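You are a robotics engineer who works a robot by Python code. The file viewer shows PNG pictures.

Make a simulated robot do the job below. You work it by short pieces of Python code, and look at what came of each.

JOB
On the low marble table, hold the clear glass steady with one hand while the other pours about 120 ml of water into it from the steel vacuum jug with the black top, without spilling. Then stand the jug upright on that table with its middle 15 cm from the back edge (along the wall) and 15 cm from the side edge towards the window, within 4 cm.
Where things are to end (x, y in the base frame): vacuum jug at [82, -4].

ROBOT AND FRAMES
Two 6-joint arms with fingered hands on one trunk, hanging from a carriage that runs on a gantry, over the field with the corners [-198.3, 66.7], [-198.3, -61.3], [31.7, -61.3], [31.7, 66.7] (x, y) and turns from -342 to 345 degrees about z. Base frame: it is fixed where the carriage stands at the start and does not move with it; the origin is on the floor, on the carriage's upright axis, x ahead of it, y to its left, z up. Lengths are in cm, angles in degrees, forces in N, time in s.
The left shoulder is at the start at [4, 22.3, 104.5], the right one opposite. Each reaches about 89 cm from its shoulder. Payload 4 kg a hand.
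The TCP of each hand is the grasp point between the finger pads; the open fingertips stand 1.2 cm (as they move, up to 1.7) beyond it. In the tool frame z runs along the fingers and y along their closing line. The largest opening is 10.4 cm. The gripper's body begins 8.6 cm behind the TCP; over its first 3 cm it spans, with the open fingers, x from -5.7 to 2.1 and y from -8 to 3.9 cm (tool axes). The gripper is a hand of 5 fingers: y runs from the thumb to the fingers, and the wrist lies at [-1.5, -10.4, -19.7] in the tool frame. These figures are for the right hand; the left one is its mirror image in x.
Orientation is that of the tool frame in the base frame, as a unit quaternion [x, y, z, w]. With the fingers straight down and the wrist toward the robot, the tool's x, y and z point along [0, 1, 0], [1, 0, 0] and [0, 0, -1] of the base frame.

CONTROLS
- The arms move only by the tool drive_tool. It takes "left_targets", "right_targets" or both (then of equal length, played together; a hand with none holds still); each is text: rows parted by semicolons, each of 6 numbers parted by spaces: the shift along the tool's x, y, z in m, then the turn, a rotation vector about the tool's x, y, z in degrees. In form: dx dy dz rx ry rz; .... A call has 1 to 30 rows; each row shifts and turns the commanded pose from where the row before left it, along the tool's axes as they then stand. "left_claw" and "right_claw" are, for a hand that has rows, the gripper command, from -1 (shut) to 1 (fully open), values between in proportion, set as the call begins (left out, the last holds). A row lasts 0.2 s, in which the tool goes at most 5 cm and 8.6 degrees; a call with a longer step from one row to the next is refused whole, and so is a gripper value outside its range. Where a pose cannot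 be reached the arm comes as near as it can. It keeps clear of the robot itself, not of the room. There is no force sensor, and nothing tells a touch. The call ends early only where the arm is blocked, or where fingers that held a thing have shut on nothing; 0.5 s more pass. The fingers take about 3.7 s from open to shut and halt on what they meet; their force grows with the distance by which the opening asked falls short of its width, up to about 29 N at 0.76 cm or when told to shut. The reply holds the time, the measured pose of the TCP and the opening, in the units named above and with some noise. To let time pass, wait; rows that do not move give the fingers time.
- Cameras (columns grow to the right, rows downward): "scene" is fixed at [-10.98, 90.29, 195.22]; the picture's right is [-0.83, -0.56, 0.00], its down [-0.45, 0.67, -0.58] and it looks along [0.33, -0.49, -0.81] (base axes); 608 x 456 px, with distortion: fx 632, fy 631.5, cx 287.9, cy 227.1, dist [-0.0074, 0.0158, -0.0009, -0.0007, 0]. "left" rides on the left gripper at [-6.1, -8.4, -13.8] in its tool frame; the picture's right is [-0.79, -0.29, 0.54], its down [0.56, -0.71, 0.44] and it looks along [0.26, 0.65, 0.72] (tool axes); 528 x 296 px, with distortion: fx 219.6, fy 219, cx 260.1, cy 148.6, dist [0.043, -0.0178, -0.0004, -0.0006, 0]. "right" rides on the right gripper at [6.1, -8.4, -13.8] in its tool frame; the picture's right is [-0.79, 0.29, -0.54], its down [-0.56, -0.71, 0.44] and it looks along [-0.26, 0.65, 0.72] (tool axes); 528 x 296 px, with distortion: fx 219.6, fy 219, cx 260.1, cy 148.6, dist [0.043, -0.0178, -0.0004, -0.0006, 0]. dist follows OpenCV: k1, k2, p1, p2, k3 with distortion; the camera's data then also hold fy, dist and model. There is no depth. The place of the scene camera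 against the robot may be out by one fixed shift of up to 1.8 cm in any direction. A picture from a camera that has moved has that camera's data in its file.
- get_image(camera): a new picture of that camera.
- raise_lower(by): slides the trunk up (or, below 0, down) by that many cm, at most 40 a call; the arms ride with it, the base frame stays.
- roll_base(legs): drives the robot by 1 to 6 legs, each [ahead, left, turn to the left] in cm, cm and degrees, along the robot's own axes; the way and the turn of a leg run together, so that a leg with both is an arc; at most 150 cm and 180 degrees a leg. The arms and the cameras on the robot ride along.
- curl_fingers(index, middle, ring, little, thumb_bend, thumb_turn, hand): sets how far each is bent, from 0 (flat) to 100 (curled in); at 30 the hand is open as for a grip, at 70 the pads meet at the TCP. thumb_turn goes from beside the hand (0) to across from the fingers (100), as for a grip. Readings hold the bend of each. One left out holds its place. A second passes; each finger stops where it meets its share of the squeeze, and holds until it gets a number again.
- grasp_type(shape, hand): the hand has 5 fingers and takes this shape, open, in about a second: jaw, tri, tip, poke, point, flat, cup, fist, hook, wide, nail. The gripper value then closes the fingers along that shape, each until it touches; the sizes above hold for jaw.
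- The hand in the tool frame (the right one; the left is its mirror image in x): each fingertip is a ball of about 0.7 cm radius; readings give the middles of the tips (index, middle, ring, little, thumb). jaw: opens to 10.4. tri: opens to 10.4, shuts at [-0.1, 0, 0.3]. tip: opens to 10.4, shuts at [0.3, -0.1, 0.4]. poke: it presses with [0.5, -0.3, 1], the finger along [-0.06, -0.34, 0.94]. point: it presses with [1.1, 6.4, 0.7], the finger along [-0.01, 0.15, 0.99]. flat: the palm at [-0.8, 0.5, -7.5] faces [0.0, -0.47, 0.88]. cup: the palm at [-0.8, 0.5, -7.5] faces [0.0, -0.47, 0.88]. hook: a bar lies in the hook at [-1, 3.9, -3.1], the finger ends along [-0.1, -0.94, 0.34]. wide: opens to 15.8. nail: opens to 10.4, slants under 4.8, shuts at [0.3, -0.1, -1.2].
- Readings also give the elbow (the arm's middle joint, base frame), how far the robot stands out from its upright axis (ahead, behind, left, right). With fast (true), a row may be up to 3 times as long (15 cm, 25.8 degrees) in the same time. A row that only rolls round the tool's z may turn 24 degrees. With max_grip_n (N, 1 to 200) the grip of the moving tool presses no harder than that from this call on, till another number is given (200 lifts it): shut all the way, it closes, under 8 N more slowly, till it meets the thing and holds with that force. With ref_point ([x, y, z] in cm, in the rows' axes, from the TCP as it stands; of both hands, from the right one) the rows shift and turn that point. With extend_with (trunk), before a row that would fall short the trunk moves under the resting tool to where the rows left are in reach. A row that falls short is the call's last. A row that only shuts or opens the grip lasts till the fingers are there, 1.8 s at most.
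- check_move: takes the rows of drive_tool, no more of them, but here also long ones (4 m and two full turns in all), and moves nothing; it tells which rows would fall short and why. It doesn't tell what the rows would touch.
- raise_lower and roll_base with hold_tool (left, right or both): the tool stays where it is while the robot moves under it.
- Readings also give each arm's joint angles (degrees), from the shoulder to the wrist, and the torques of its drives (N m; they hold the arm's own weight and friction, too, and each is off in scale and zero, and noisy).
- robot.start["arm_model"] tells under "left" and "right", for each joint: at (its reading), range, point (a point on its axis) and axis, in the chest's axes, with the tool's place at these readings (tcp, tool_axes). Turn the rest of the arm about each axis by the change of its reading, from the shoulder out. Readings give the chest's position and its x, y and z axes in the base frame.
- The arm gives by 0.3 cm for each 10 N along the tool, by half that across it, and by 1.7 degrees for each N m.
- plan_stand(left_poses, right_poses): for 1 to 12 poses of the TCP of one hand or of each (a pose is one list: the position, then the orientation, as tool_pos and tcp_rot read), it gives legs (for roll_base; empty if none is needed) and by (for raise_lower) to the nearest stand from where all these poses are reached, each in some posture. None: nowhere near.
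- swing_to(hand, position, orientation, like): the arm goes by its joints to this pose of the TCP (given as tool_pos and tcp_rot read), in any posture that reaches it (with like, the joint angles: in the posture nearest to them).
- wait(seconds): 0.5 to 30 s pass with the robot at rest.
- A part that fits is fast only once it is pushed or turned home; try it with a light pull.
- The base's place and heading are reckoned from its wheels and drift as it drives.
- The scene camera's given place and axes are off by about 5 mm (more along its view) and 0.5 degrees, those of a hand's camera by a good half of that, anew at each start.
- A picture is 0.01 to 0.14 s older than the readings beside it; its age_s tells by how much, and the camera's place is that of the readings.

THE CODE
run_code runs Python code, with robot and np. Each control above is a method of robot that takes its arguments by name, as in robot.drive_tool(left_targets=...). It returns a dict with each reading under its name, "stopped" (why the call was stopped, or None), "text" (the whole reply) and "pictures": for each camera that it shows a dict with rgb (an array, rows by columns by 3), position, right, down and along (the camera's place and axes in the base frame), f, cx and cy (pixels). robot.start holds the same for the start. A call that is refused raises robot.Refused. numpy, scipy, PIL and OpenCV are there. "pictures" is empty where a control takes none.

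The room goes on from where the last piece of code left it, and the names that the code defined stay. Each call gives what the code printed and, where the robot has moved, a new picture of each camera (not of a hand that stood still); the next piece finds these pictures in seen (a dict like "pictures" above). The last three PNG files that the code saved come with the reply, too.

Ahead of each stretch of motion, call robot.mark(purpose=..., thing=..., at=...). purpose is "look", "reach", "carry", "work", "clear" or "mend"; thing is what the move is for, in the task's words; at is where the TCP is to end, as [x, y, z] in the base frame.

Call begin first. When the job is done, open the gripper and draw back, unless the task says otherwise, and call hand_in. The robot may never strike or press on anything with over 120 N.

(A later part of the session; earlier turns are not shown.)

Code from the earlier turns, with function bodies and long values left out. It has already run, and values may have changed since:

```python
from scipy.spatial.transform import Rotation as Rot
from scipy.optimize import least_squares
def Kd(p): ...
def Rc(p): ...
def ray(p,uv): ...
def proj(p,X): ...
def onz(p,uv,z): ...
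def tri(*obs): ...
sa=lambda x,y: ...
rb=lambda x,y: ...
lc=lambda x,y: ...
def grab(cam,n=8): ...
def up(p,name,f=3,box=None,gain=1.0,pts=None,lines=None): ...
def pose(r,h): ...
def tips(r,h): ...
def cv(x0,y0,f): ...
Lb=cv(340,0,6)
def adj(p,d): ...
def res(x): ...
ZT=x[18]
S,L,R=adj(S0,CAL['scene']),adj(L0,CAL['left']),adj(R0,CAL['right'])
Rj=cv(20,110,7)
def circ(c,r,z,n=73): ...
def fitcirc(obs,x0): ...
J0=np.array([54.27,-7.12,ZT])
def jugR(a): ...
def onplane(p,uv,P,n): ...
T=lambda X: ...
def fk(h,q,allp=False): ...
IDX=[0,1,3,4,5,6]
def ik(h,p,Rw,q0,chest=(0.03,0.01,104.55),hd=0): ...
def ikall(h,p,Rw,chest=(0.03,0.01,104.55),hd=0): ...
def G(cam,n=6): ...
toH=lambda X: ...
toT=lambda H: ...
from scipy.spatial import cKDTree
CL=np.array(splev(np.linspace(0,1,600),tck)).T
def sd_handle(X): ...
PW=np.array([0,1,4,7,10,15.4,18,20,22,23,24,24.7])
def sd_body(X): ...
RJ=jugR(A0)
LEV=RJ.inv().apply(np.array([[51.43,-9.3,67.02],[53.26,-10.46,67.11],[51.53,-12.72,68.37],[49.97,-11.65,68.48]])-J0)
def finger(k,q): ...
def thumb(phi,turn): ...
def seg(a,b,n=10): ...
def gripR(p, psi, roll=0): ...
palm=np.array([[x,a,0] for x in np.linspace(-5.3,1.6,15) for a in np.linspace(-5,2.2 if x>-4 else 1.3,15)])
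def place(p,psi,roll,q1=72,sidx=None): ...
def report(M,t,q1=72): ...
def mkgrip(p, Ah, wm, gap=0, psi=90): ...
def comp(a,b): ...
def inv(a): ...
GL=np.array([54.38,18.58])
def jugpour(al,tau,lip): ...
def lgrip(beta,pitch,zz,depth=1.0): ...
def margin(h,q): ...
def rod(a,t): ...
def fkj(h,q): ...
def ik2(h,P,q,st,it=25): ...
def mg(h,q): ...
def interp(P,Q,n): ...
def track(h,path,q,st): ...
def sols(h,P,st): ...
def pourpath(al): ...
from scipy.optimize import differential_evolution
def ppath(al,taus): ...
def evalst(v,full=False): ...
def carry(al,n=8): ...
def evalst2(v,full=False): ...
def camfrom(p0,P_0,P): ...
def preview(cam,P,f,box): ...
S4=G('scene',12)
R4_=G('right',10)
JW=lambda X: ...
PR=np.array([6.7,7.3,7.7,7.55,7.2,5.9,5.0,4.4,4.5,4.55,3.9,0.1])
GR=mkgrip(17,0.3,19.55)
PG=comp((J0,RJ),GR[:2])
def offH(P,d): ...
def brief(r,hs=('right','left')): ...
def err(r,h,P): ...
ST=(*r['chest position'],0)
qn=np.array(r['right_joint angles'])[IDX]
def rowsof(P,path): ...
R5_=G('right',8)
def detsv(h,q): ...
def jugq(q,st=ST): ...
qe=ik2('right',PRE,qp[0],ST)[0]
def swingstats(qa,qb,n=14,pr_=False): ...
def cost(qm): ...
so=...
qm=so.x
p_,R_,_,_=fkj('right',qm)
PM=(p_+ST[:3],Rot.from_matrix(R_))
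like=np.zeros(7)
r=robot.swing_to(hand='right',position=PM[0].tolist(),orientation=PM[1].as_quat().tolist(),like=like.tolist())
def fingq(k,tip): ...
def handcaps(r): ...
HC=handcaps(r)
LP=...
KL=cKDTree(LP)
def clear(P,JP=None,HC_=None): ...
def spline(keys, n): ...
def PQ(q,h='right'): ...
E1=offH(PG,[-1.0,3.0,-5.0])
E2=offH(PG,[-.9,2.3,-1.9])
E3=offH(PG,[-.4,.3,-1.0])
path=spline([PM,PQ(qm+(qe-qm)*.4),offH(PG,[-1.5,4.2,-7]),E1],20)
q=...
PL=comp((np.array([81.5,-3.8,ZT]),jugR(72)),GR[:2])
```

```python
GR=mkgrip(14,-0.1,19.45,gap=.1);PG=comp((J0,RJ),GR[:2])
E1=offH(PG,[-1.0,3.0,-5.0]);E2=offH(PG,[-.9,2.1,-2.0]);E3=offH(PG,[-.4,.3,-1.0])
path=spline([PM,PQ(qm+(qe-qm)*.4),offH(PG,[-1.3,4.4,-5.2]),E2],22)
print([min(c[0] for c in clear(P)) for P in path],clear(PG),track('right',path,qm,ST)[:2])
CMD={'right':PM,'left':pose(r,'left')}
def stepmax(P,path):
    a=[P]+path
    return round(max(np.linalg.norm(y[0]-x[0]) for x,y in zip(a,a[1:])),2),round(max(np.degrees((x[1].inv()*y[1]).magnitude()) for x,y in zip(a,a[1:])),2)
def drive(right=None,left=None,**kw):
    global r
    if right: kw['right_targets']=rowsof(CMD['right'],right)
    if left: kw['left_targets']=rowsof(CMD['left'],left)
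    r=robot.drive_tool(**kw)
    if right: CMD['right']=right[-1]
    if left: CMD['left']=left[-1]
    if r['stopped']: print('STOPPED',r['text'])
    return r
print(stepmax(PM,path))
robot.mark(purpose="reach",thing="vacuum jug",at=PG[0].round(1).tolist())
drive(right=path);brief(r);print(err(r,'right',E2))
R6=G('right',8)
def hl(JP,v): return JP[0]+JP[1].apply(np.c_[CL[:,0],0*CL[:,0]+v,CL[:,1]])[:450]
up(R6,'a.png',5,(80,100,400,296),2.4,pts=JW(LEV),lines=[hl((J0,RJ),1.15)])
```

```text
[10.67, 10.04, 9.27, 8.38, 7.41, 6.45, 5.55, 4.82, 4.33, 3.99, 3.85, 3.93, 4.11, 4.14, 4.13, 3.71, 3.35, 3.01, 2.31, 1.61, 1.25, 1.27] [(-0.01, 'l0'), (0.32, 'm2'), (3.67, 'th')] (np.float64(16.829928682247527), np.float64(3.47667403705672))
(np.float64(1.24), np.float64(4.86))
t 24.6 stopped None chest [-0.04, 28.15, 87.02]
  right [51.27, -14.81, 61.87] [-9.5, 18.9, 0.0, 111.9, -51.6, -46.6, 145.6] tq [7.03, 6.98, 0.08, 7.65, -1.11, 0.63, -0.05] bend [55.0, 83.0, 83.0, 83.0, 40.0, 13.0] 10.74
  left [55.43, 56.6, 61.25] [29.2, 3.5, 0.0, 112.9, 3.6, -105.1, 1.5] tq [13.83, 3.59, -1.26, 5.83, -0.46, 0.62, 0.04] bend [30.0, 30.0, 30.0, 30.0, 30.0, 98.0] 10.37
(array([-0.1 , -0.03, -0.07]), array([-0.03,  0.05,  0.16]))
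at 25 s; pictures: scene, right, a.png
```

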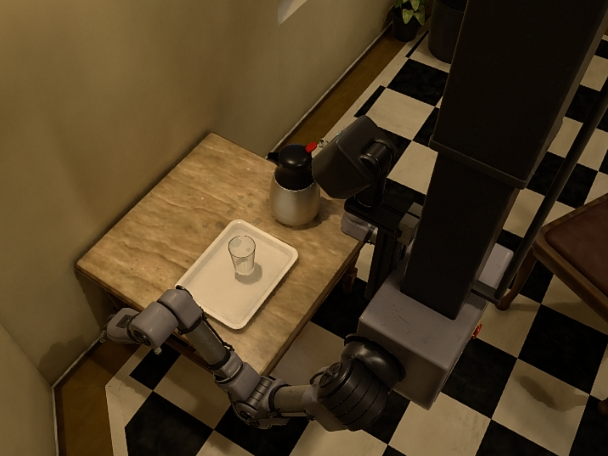

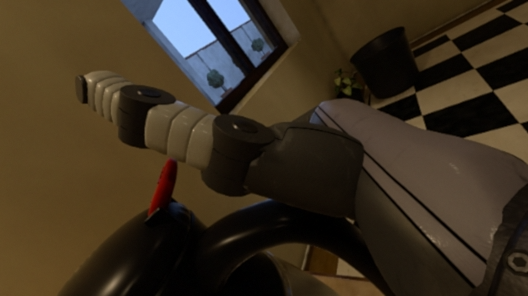

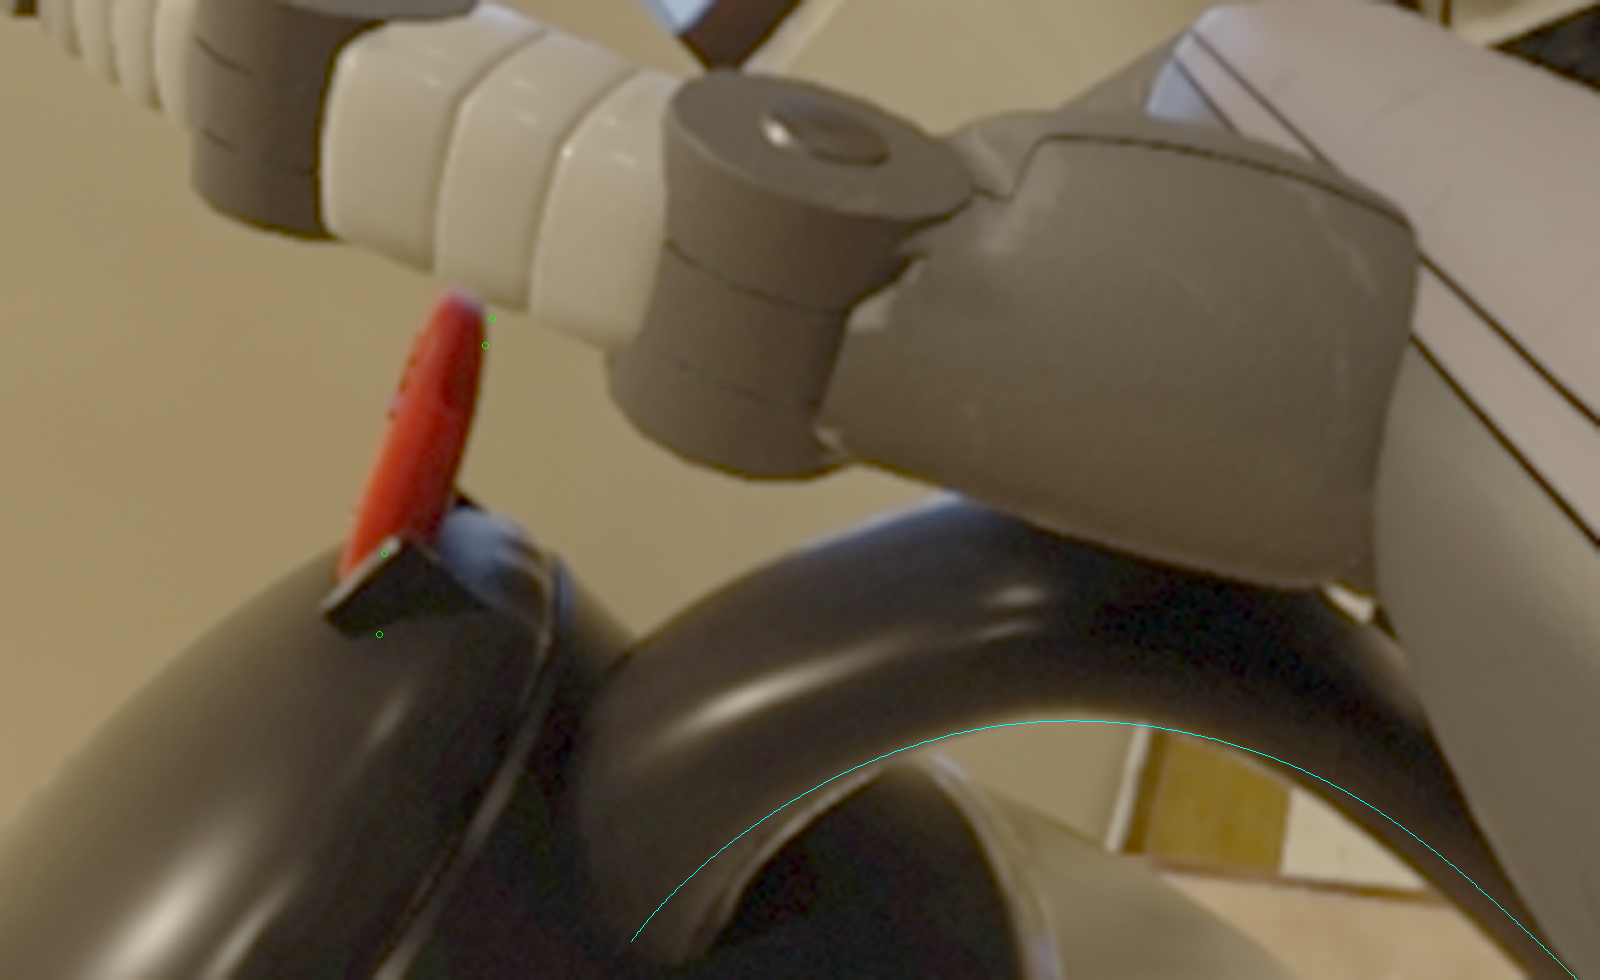

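```python
c5=cv(40,170,5);c6=cv(80,100,5)
JF=lambda X:RJ.inv().apply(X-J0)
for nm,a,b,c in[('lug front',(200,580),(322,610),(567,597)),('lug rear',(275,505),(400,538),(585,655))]:
    X,e=tri((R5_,c5(*a)),(R6,c6(*b)),(R,Rj(*c)));print(nm,JF(X),e)
# silhouettes of the handle against the model
def silh(p,u):
    o,v=ray(p,u);X=JF(o+np.linspace(5,25,400)[:,None]*v);d=sd_handle(X);return d.min().round(2),X[d.argmin()]
for u in[(720,920),(800,825),(900,757),(1060,712),(1200,738),(1350,830),(1480,950)]: print('in',silh(R6,c6(*u)))
for u in[(640,640),(750,570),(860,520),(950,492),(1400,640)]: print('out',silh(R6,c6(*u)))
for u in[(580,535),(720,488),(860,462),(1000,500),(1100,555),(1180,615)]: print('out5',silh(R5_,c5(*u)))
```

```text
lug front [-3.63 -0.34 24.77] [0.17, 0.12, 0.07]
lug rear [-4.58 -0.73 24.83] [0.17, 0.12, 0.07]
in (np.float64(0.05), array([-5.23,  1.2 , 20.49]))
in (np.float64(-0.13), array([-6.53,  1.06, 20.88]))
in (np.float64(-0.22), array([-7.72,  0.95, 20.89]))
in (np.float64(-0.29), array([-9.13,  0.83, 20.34]))
in (np.float64(-0.23), array([-9.98,  0.87, 19.34]))
in (np.float64(-0.05), array([-10.5 ,   0.96,  17.59]))
in (np.float64(0.04), array([-10.68,   0.96,  15.3 ]))
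out (np.float64(0.59), array([-4.91, -1.3 , 22.07]))
out (np.float64(0.39), array([-6.57, -1.26, 22.09]))
out (np.float64(0.31), array([-7.96, -1.21, 21.91]))
out (np.float64(0.33), array([-8.93, -1.23, 21.6 ]))
out (np.float64(0.15), array([-11.71,  -0.94,  17.27]))
out5 (np.float64(0.4), array([-6.34, -1.34, 22.04]))
out5 (np.float64(0.27), array([-8.33, -1.29, 21.69]))
out5 (np.float64(0.41), array([-9.83, -1.39, 20.97]))
out5 (np.float64(0.28), array([-10.86,  -1.3 ,  19.58]))
out5 (np.float64(0.16), array([-11.36,  -1.19,  18.22]))
out5 (np.float64(0.08), array([-11.6 ,  -1.1 ,  16.84]))
at 25 s; pictures: none, as the robot has not moved
```

```python
CL[:,1]+=.28;KT=cKDTree(CL);LEV[:,2]+=.28;LP[:,2]+=.28;KL=cKDTree(LP);LIP=np.array([7.6,0,22.15])
GR=mkgrip(14,-0.1,19.75,gap=.1);PG=comp((J0,RJ),GR[:2]);E3=offH(PG,[-.4,.3,-1.0])
path=spline([E2,E3,PG],8);print([clear(P) for P in path[-3:]])
drive(right=path);brief(r,['right']);print(err(r,'right',PG))
R7=G('right',4);S7=G('scene',4)
up(R7,'a.png',4,(80,60,400,296),2.4,pts=JW(LEV),lines=[hl((J0,RJ),1.15)])
d=np.abs(S7['rgb']-S4['rgb'])[145:228,268:305].mean(2);print('jug moved?',d.mean(),np.percentile(d,99))
r=robot.curl_fingers(middle=100,ring=100,little=100,hand='right');brief(r,['right']);print(toH(r['right_fingertips']).round(2).tolist())
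R8=G('right',6)
up(R8,'b.png',4,(80,60,400,296),2.4,pts=np.r_[JW(LEV),tips(r,'right')],lines=[hl((J0,RJ),1.15)])
```

```text
[[(0.27, 'l0'), (1.05, 'm2'), (3.83, 'th')], [(0.06, 'l0'), (0.65, 'm2'), (3.75, 'th')], [(-0.01, 'l0'), (0.41, 'm2'), (3.68, 'th')]]
t 26.6 stopped None chest [-0.04, 28.13, 87.02]
  right [52.33, -11.84, 62.52] [-6.5, 11.2, 0.0, 112.7, -53.5, -45.9, 138.4] tq [8.31, 4.23, 0.43, 7.24, -1.11, 0.78, -0.06] bend [55.0, 83.0, 83.0, 83.0, 40.0, 13.0] 10.74
(array([ 0.09,  0.05, -0.11]), array([-0.17,  0.06,  0.34]))
jug moved? 2.0203245414088786 15.563888888888894
t 27.9 stopped None chest [0.08, 28.29, 86.97]
  right [52.37, -11.85, 62.49] [-6.6, 11.4, 0.0, 112.6, -53.6, -45.7, 138.7] tq [8.83, 4.42, 0.31, 8.02, -1.33, 0.92, 0.04] bend [55.0, 95.0, 95.0, 95.0, 38.0, 13.0] 10.75
[[0.74, 5.51, 5.99], [-0.97, -0.58, 3.26], [-2.57, -1.15, 3.02], [-3.89, -1.66, 2.86], [9.98, -1.98, 2.96]]
at 28 s; pictures: scene, right, a.png, b.png
```

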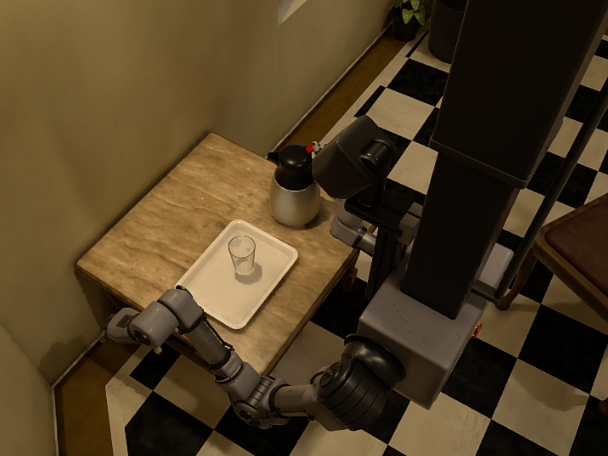

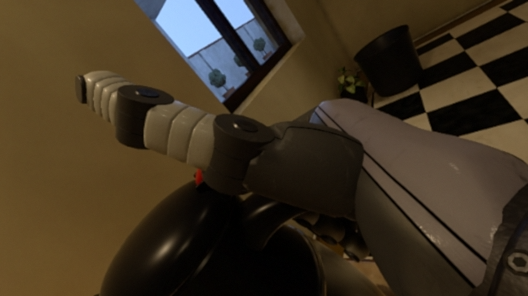

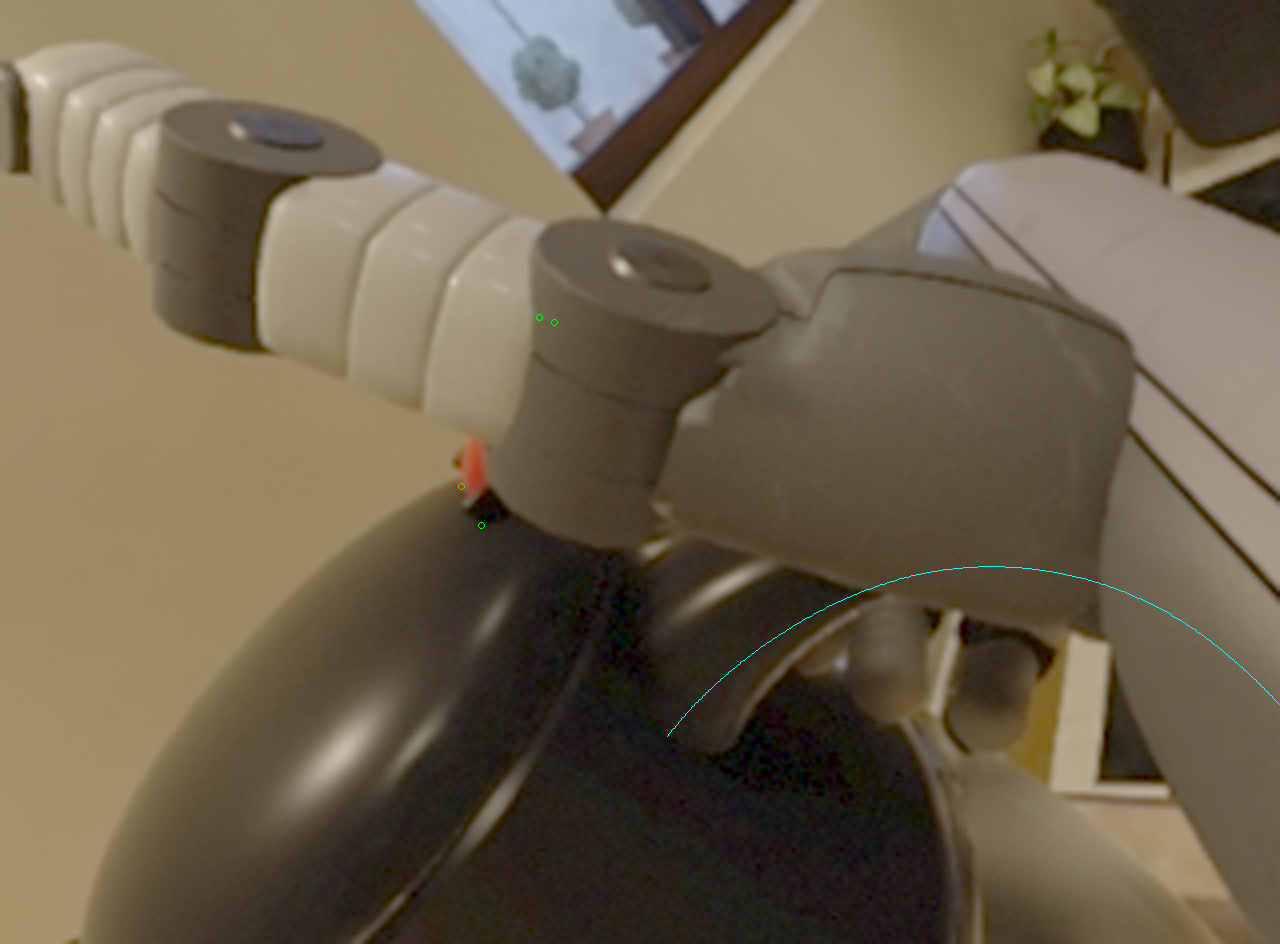

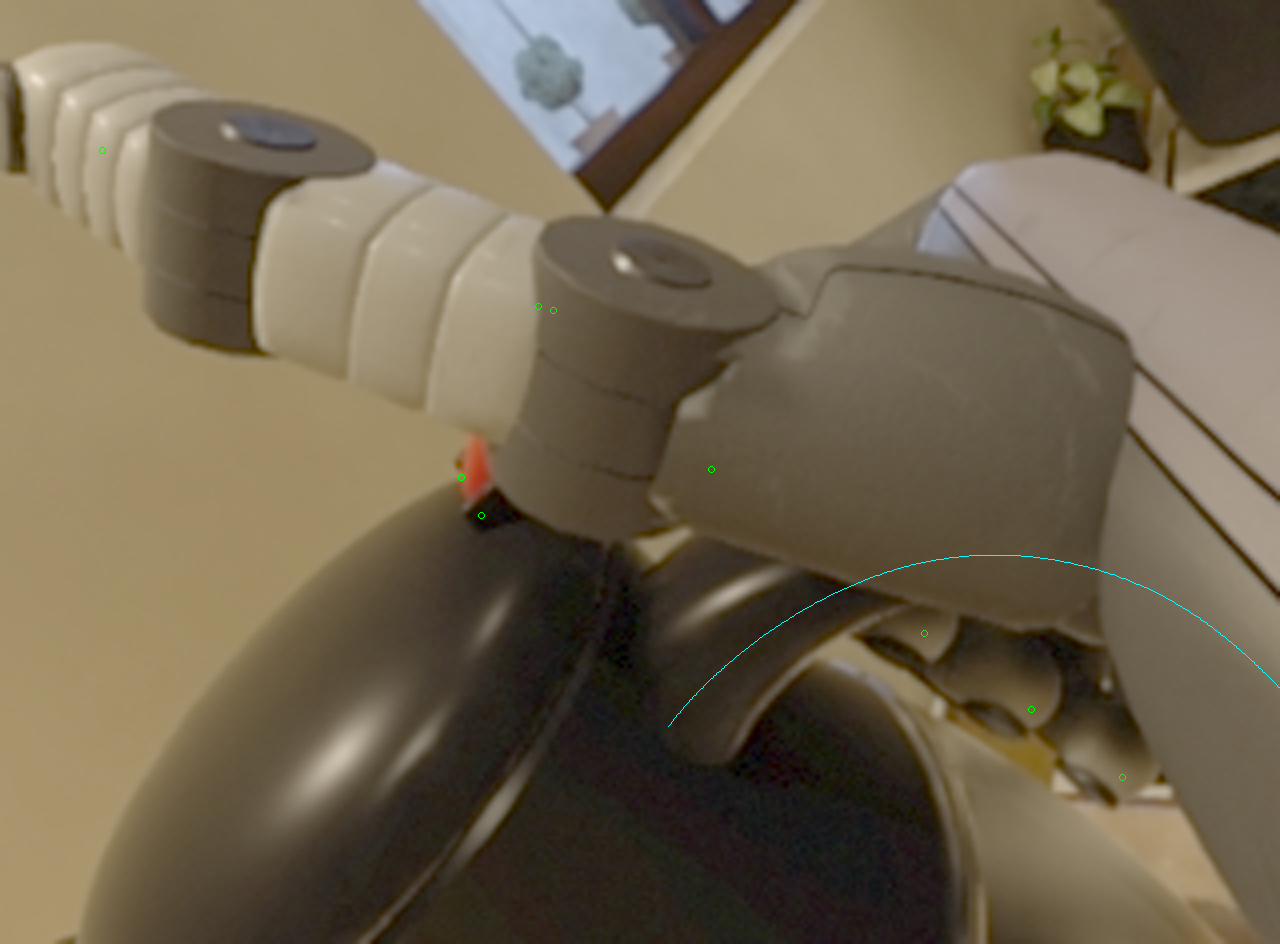

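```python
for be,pt in((-128,20),(-120,20),(-132,17),(-115,17)):
    print(be,pt,ik2('left',lgrip(be,pt,50,.8),[36,-15,57,62,-83,-6],ST))
LGp=lgrip(-122,19,50.0,.8)
LPRE=(LGp[0]+LGp[1].apply([-.5,0,-8]),LGp[1])
ql=np.array(r['left_joint angles'])[IDX];qlp=ik2('left',LPRE,[36,-15,57,62,-83,-6],ST)[0]
lpath=spline([CMD['left']]+[PQ(ql+(qlp-ql)*t,'left') for t in(.33,.66)]+[LPRE],22)
HL=np.r_[np.array(r['left_fingertips']),[[1.5,-10.4,-19.7],[5.5,2,-7]]]
m,sv,qs=track('left',lpath+interp(LPRE,LGp,3),ql,ST);print(m,sv,stepmax(CMD['left'],lpath))
for P,q in list(zip(lpath+interp(LPRE,LGp,3),qs))[::3]:
    X=P[0]+P[1].apply(HL);print(P[0],q.round(),X[:5,2].min().round(1),X[5:,2].round(1),np.linalg.norm(X[:5,:2]-GL,axis=1).min().round(1))
print(robot.check_move(left_targets=rowsof(CMD['left'],lpath+interp(LPRE,LGp,3)))['text'])
```

```text
-128 20 (array([ 35.97, -13.75,  57.44,  62.36, -83.37,  -6.14]), np.float64(0.014656793318747025), np.float64(5.816788436212744))
-120 20 (array([ 28.86, -15.16,  68.75,  58.54, -78.78,  -0.34]), np.float64(0.014082365184503835), np.float64(7.315572787921355))
-132 17 (array([ 41.68, -12.52,  46.09,  67.25, -84.89, -10.78]), np.float64(0.013619397205505639), np.float64(4.02322876762505))
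-115 17 (array([ 25.32, -15.41,  72.6 ,  59.39, -74.91,   2.39]), np.float64(0.00011054211113280302), np.float64(7.543436163930729))
8.55185015975604 6.220510266966766 (np.float64(2.21), np.float64(4.79))
[55.73 55.99 60.82] [  29.    3.  112.    5. -104.    1.] 60.3 [80.6 67.7] 36.9
[57.19 52.96 58.77] [  30.    2.  107.   11. -102.    1.] 58.0 [78.6 65. ] 33.7
[58.71 48.37 56.25] [ 31.   1.  99.  20. -99.   1.] 55.1 [75.6 61.5] 29.0
[59.11 42.64 54.04] [ 32.  -1.  92.  31. -96.   1.] 52.2 [71.8 57.7] 23.1
[59.2  36.38 52.34] [ 34.  -3.  82.  42. -92.   0.] 49.9 [67.2 54.1] 17.2
[59.02 30.91 52.21] [ 36.  -4.  73.  53. -88.   1.] 48.7 [63.4 52. ] 12.7
[58.39 26.69 52.45] [ 37.  -6.  66.  62. -85.   0.] 48.2 [59.9 50.6] 9.7
[57.9  24.22 52.82] [ 38.  -7.  61.  68. -83.  -0.] 48.2 [57.8 49.9] 8.4
[53.98 17.94 49.74] [ 31. -14.  65.  61. -80.  -2.] 45.1 [54.7 46.8] 5.9
every row is in reach
left fingertips at the last pose, as now bent (base frame): [[58.6, 14.3, 50.8], [59.0, 14.8, 48.8], [59.5, 15.7, 47.0], [60.5, 18.0, 45.3], [48.9, 20.9, 49.8]]
at 28 s; pictures: scene
```

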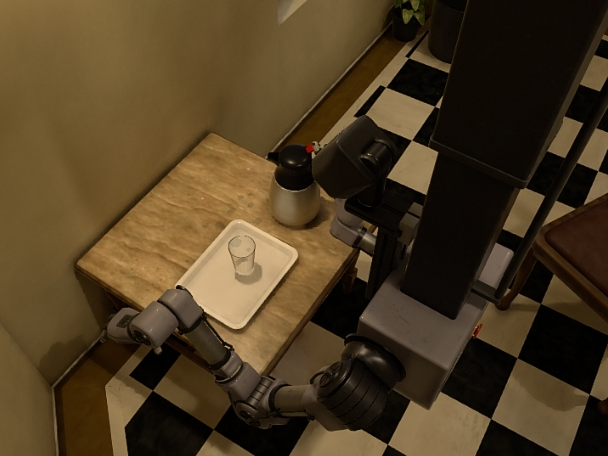

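```python
robot.mark(purpose="reach",thing="clear glass",at=LGp[0].round(1).tolist())
drive(left=lpath);brief(r);print(err(r,'left',LPRE),err(r,'right',PG));print(toH(r['right_fingertips']).round(2).tolist())
L9=G('left',10);R9=G('right',6);S9=G('scene',8)
up(L9,'a.png',7,(190,70,370,230),1.4,lines=[circ(GL,3.65,53.57),circ(GL,2.66,43.0)])
up(R9,'b.png',4,(80,60,400,296),2.4,pts=np.r_[JW(LEV),tips(r,'right')],lines=[hl((J0,RJ),1.15)])
up(S9,'c.png',9,(250,120,350,235),1.9,pts=np.r_[JW(LEV),[JW(LIP)]],lines=[circ(J0,np.interp(z,PW,PR),ZT+z) for z in(0,15.4,23)])
```

```text
t 33.4 stopped None chest [-0.13, 28.24, 87.07]
  right [52.24, -11.72, 62.41] [-6.6, 11.3, 0.0, 112.0, -54.9, -45.2, 140.0] tq [11.29, 5.57, 0.45, 11.12, -2.09, 1.11, 0.2] bend [55.0, 99.0, 100.0, 95.0, 38.0, 13.0] 10.75
  left [57.9, 24.23, 52.94] [37.6, -6.9, 0.0, 61.7, 68.0, -82.9, 0.0] tq [17.72, -2.53, -1.31, 7.07, 0.75, 0.25, -0.12] bend [30.0, 30.0, 30.0, 30.0, 30.0, 98.0] 10.38
(array([-0.  ,  0.01,  0.12]), array([-0.14,  0.01,  0.15])) (array([-0.  ,  0.17, -0.22]), array([-0.44, -0.44,  0.16]))
[[0.74, 5.51, 5.99], [-1.1, -0.29, 2.2], [-2.58, -0.69, 1.84], [-3.89, -1.66, 2.86], [9.98, -1.98, 2.96]]
at 33 s; pictures: scene, left, a.png, b.png, c.png
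```

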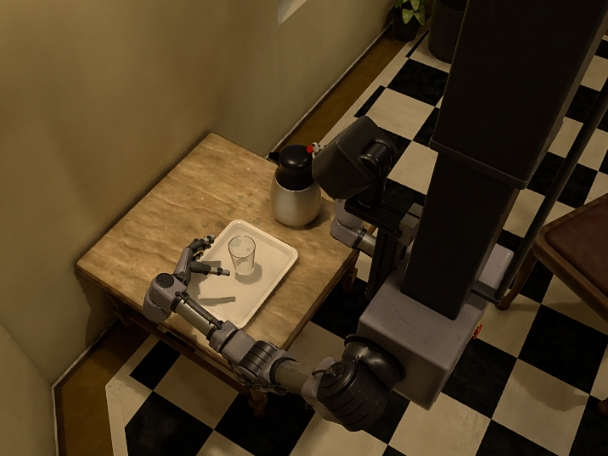

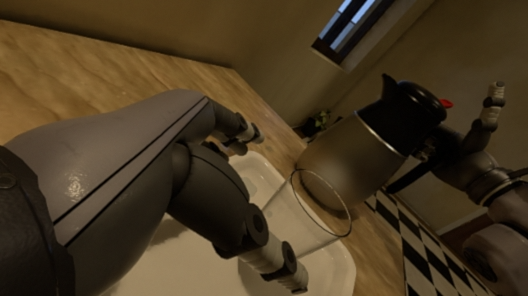

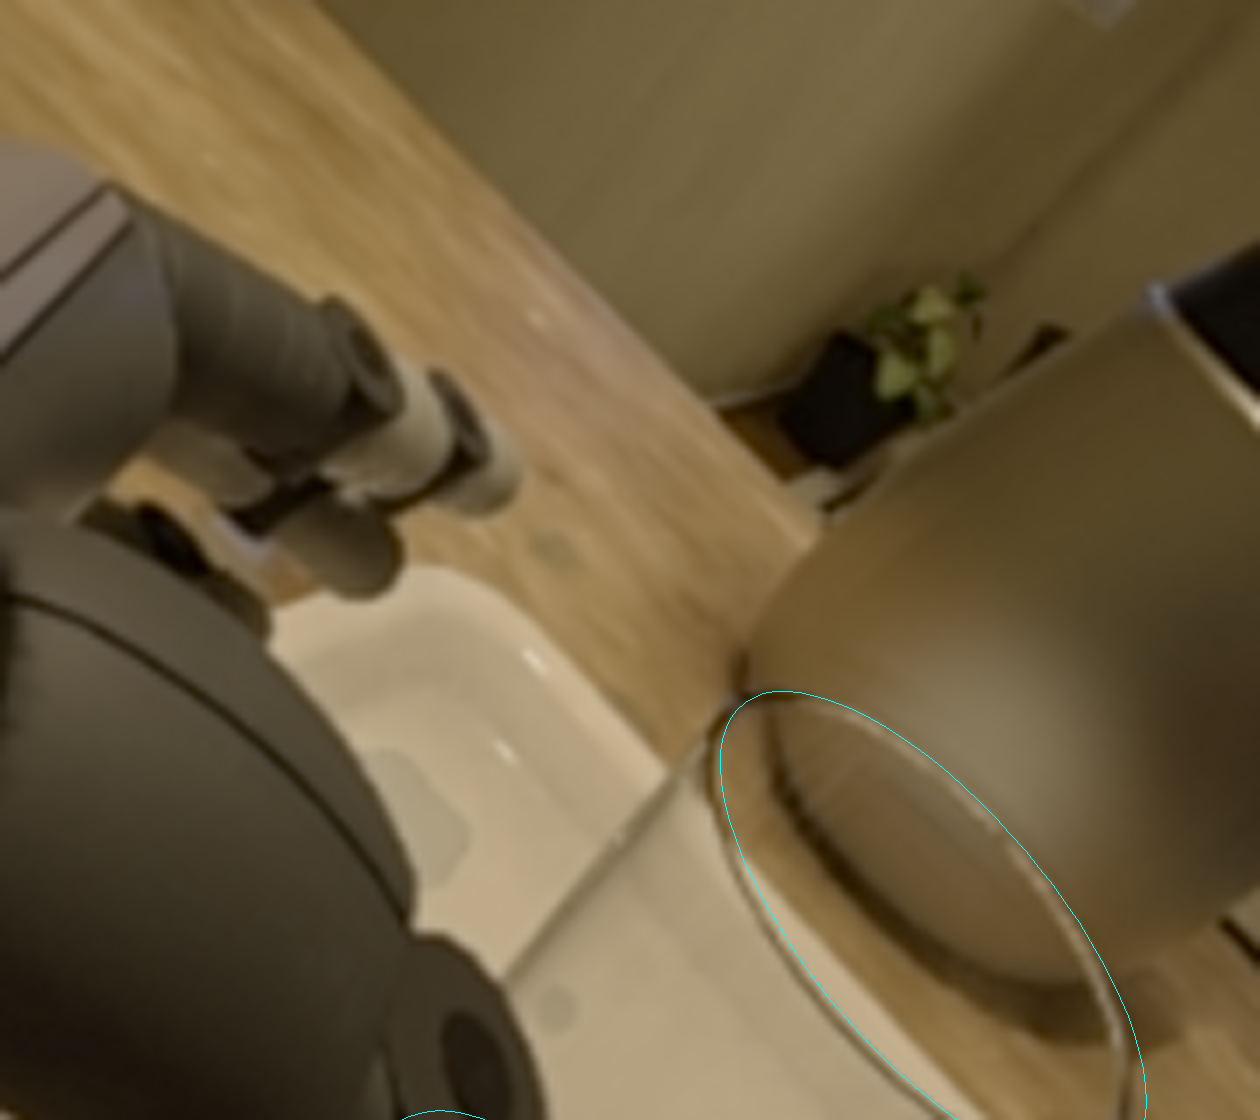

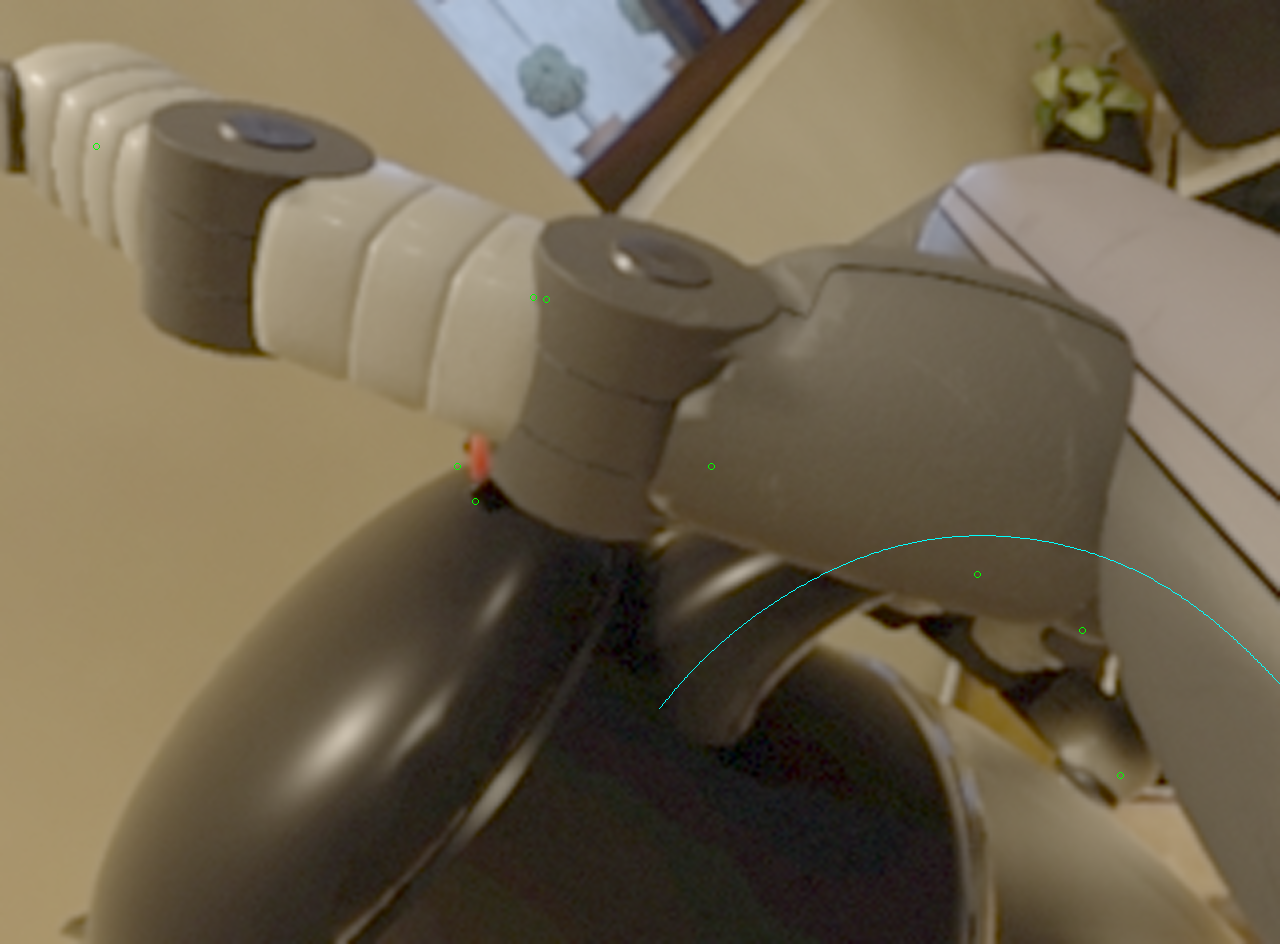

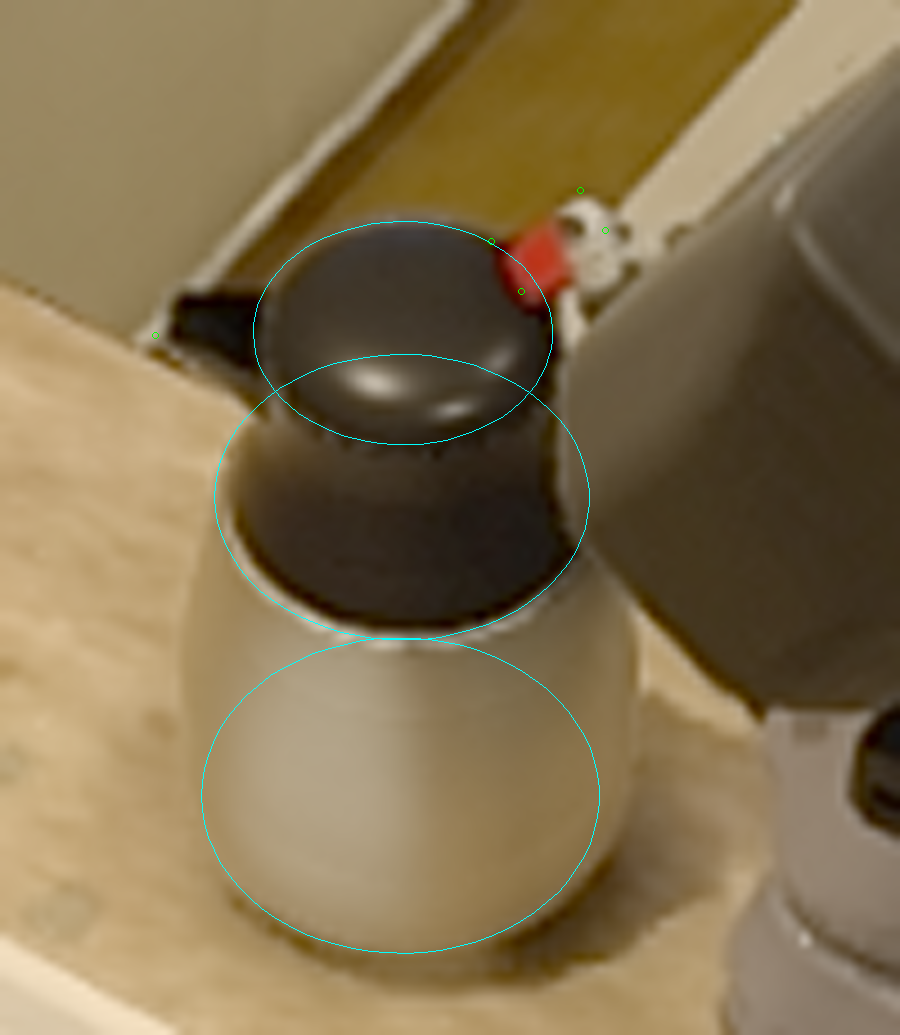

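```python
up(L9,'a.png',9,(235,155,365,285),1.5)
up(L9,'b.png',6,(330,55,528,235),2.6)
```

```text
at 33 s; pictures: a.png, b.png
```

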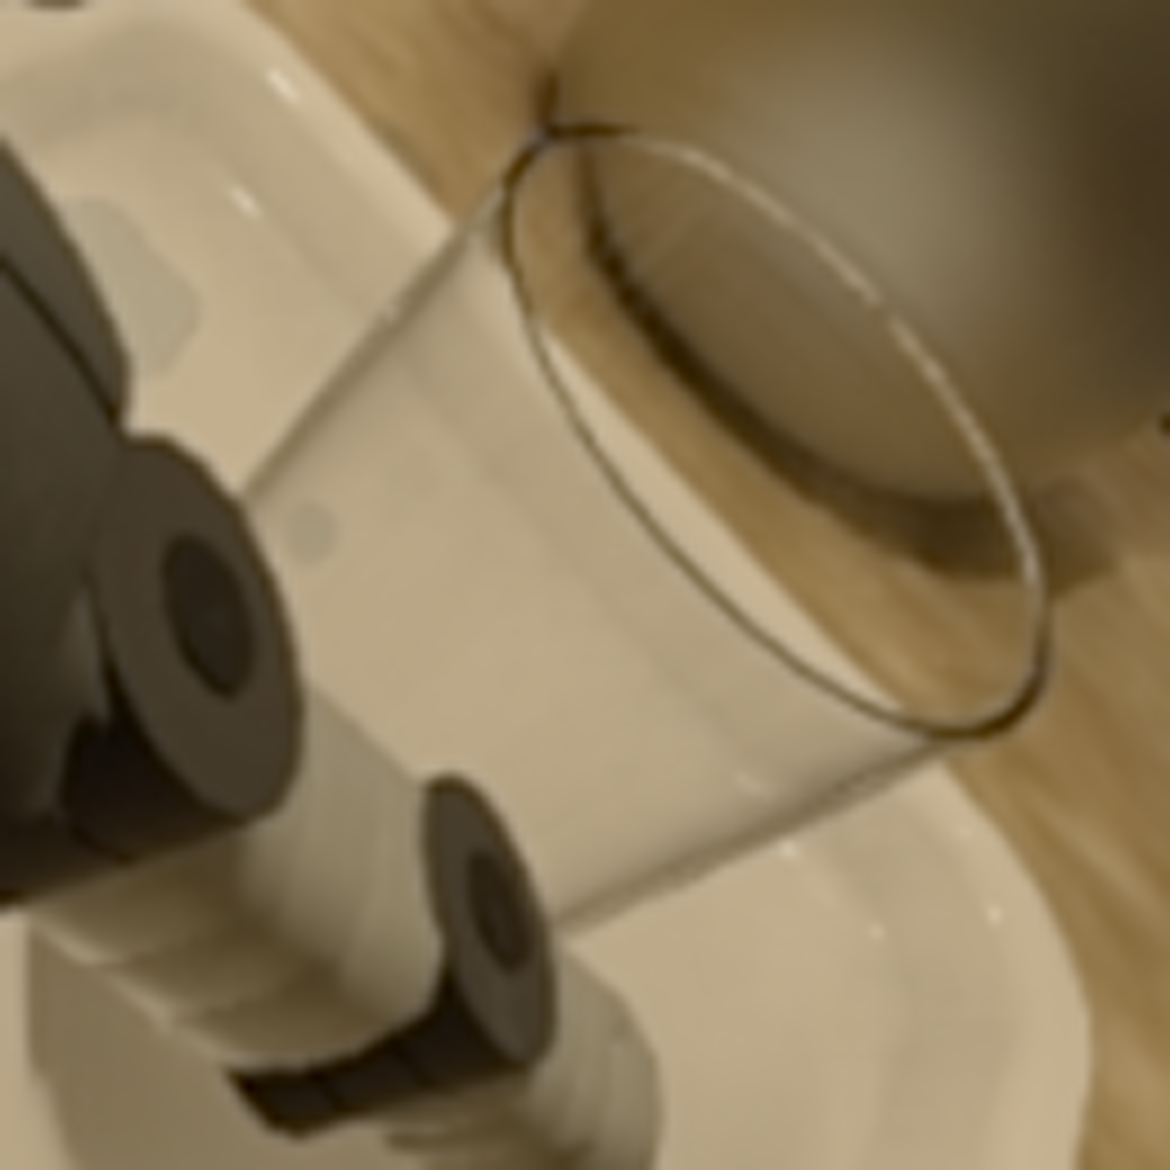

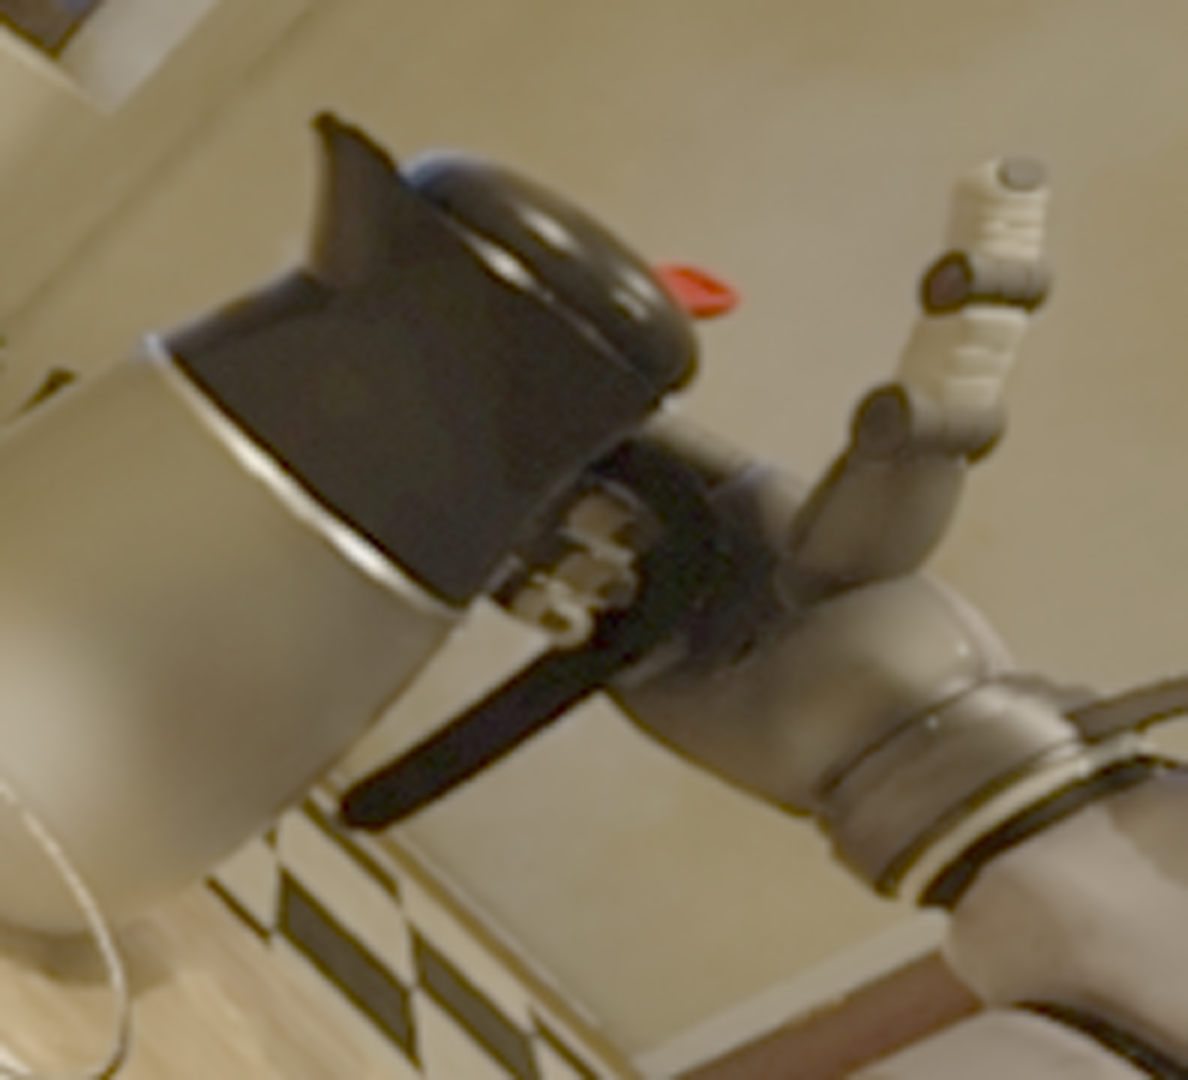

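```python
c9=cv(235,155,9);c4=cv(70,160,6);cg=cv(215,225,16)
rimL9=[c9(*u) for u in[(508,230),(530,160),(590,130),(690,157),(820,250),(930,370),(1020,540),(1043,650),(1010,718),(950,733),(830,682),(700,575),(590,440),(530,320)]]
rimR4=[c4(*u) for u in[(97,290),(135,205),(280,144),(370,180),(414,260),(375,350),(240,406),(140,375)]]
rimS=[cg(*u) for u in[(218,330),(280,225),(370,182),(500,180),(600,235),(648,330),(590,465),(430,524),(300,490)]]
rimL=[Lb(*u) for u in[(275,1280),(305,1200),(430,1150),(560,1190),(630,1265),(653,1335),(610,1425),(500,1464),(380,1432),(305,1360)]]
fc=fitcirc([(L9,rimL9),(R4_,rimR4),(S4,rimS),(L,rimL)],[54,18,53.5,3.6]);print(fc)
print(fitcirc([(L9,rimL9),(L,rimL)],[54,18,53.5,3.6])[0])
def axisdist(p,u,c):
    o,v=ray(p,u);t=((c-o[:2])@v[:2])/(v[:2]@v[:2]);X=o+t*v;return round(np.linalg.norm(X[:2]-c),2),round(X[2],2)
print([axisdist(L9,c9(*u),fc[0][:2]) for u in[(480,212),(380,322),(242,488),(920,760),(750,842),(565,928)]])
print([axisdist(S4,cg(*u),fc[0][:2]) for u in[(265,520),(300,640),(325,715),(630,500),(622,600),(615,680)]])
print(fitcirc([(S4,[cg(*u) for u in[(330,745),(390,795),(470,805),(540,800),(600,755),(625,700)]]),(L,[Lb(*u) for u in[(380,1300),(450,1280),(535,1308),(580,1385),(555,1440),(400,1425)]]),(R4_,[c4(*u) for u in[(150,400),(220,434),(290,415),(338,330),(300,280),(165,295)]])],[54,18,43,2.6]))
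robot.mark(purpose="carry",thing="vacuum jug",at=(PG[0]+[0,0,3]).round(1).tolist())
PU=(PG[0]+[0,0,3],PG[1])
drive(right=spline([PG,PU],7));brief(r,['right']);print(err(r,'right',PU));print(toH(r['right_fingertips']).round(2).tolist())
L10=G('left',8);R10=G('right',6);S10=G('scene',8)
JPn=comp(pose(r,'right'),inv(GR[:2]))
def jl(JP): return [JP[0]+JP[1].apply(circ([0,0],np.interp(z,PW,PR),z)) for z in(0,15.4,23)]+[JP[0]+JP[1].apply(np.c_[CL[:,0],0*CL[:,0],CL[:,1]])]
def jp(JP): return JP[0]+JP[1].apply(np.r_[LEV,[LIP]])
up(L10,'a.png',5,(280,40,528,235),2.4,lines=jl(JPn),pts=jp(JPn))
up(R10,'b.png',4,(80,60,400,296),2.4)
up(S10,'c.png',9,(250,120,350,235),1.9,lines=jl(JPn),pts=jp(JPn))
```

```text
(array([54.41, 18.61, 53.44,  3.61]), array([ 0.05,  0.01,  0.04,  0.05,  0.01,  0.01, -0.16, -0.12, -0.11,
       -0.08, -0.1 , -0.07, -0.  ,  0.01,  0.11,  0.13,  0.13, -0.13,
       -0.04,  0.03,  0.02,  0.03, -0.08, -0.02, -0.04,  0.01,  0.07,
        0.16,  0.13, -0.03, -0.12,  0.03,  0.02,  0.02, -0.03, -0.07,
        0.01,  0.02,  0.07,  0.06, -0.03]))
[54.46 18.62 53.44  3.59]
[(np.float64(3.58), np.float64(52.42)), (np.float64(3.46), np.float64(50.45)), (np.float64(3.17), np.float64(47.29)), (np.float64(3.38), np.float64(52.37)), (np.float64(3.17), np.float64(50.12)), (np.float64(2.88), np.float64(47.37))]
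[(np.float64(3.07), np.float64(48.89)), (np.float64(2.76), np.float64(44.94)), (np.float64(2.5), np.float64(42.38)), (np.float64(3.22), np.float64(48.18)), (np.float64(2.92), np.float64(45.0)), (np.float64(2.67), np.float64(42.4))]
(array([54.44, 18.64, 42.92,  2.73]), array([-0.09, -0.06, -0.1 ,  0.19,  0.24,  0.22,  0.08,  0.04,  0.07,
       -0.11, -0.31, -0.34,  0.  , -0.06, -0.04, -0.05, -0.05,  0.36]))
t 35.4 stopped None chest [-0.09, 28.21, 87.04]
  right [51.93, -11.79, 65.66] [-4.5, 11.2, 0.0, 117.3, -49.1, -49.5, 131.1] tq [14.83, 6.76, 0.02, 13.14, -2.63, 2.46, 0.79] bend [55.0, 98.0, 100.0, 96.0, 38.0, 13.0] 10.75
(array([-0.31,  0.1 ,  0.03]), array([-0.75,  0.14,  0.32]))
[[0.74, 5.51, 5.99], [-1.02, -0.35, 2.67], [-2.58, -0.69, 1.84], [-3.84, -1.75, 2.66], [9.98, -1.98, 2.96]]
at 35 s; pictures: scene, right, a.png, b.png, c.png
```

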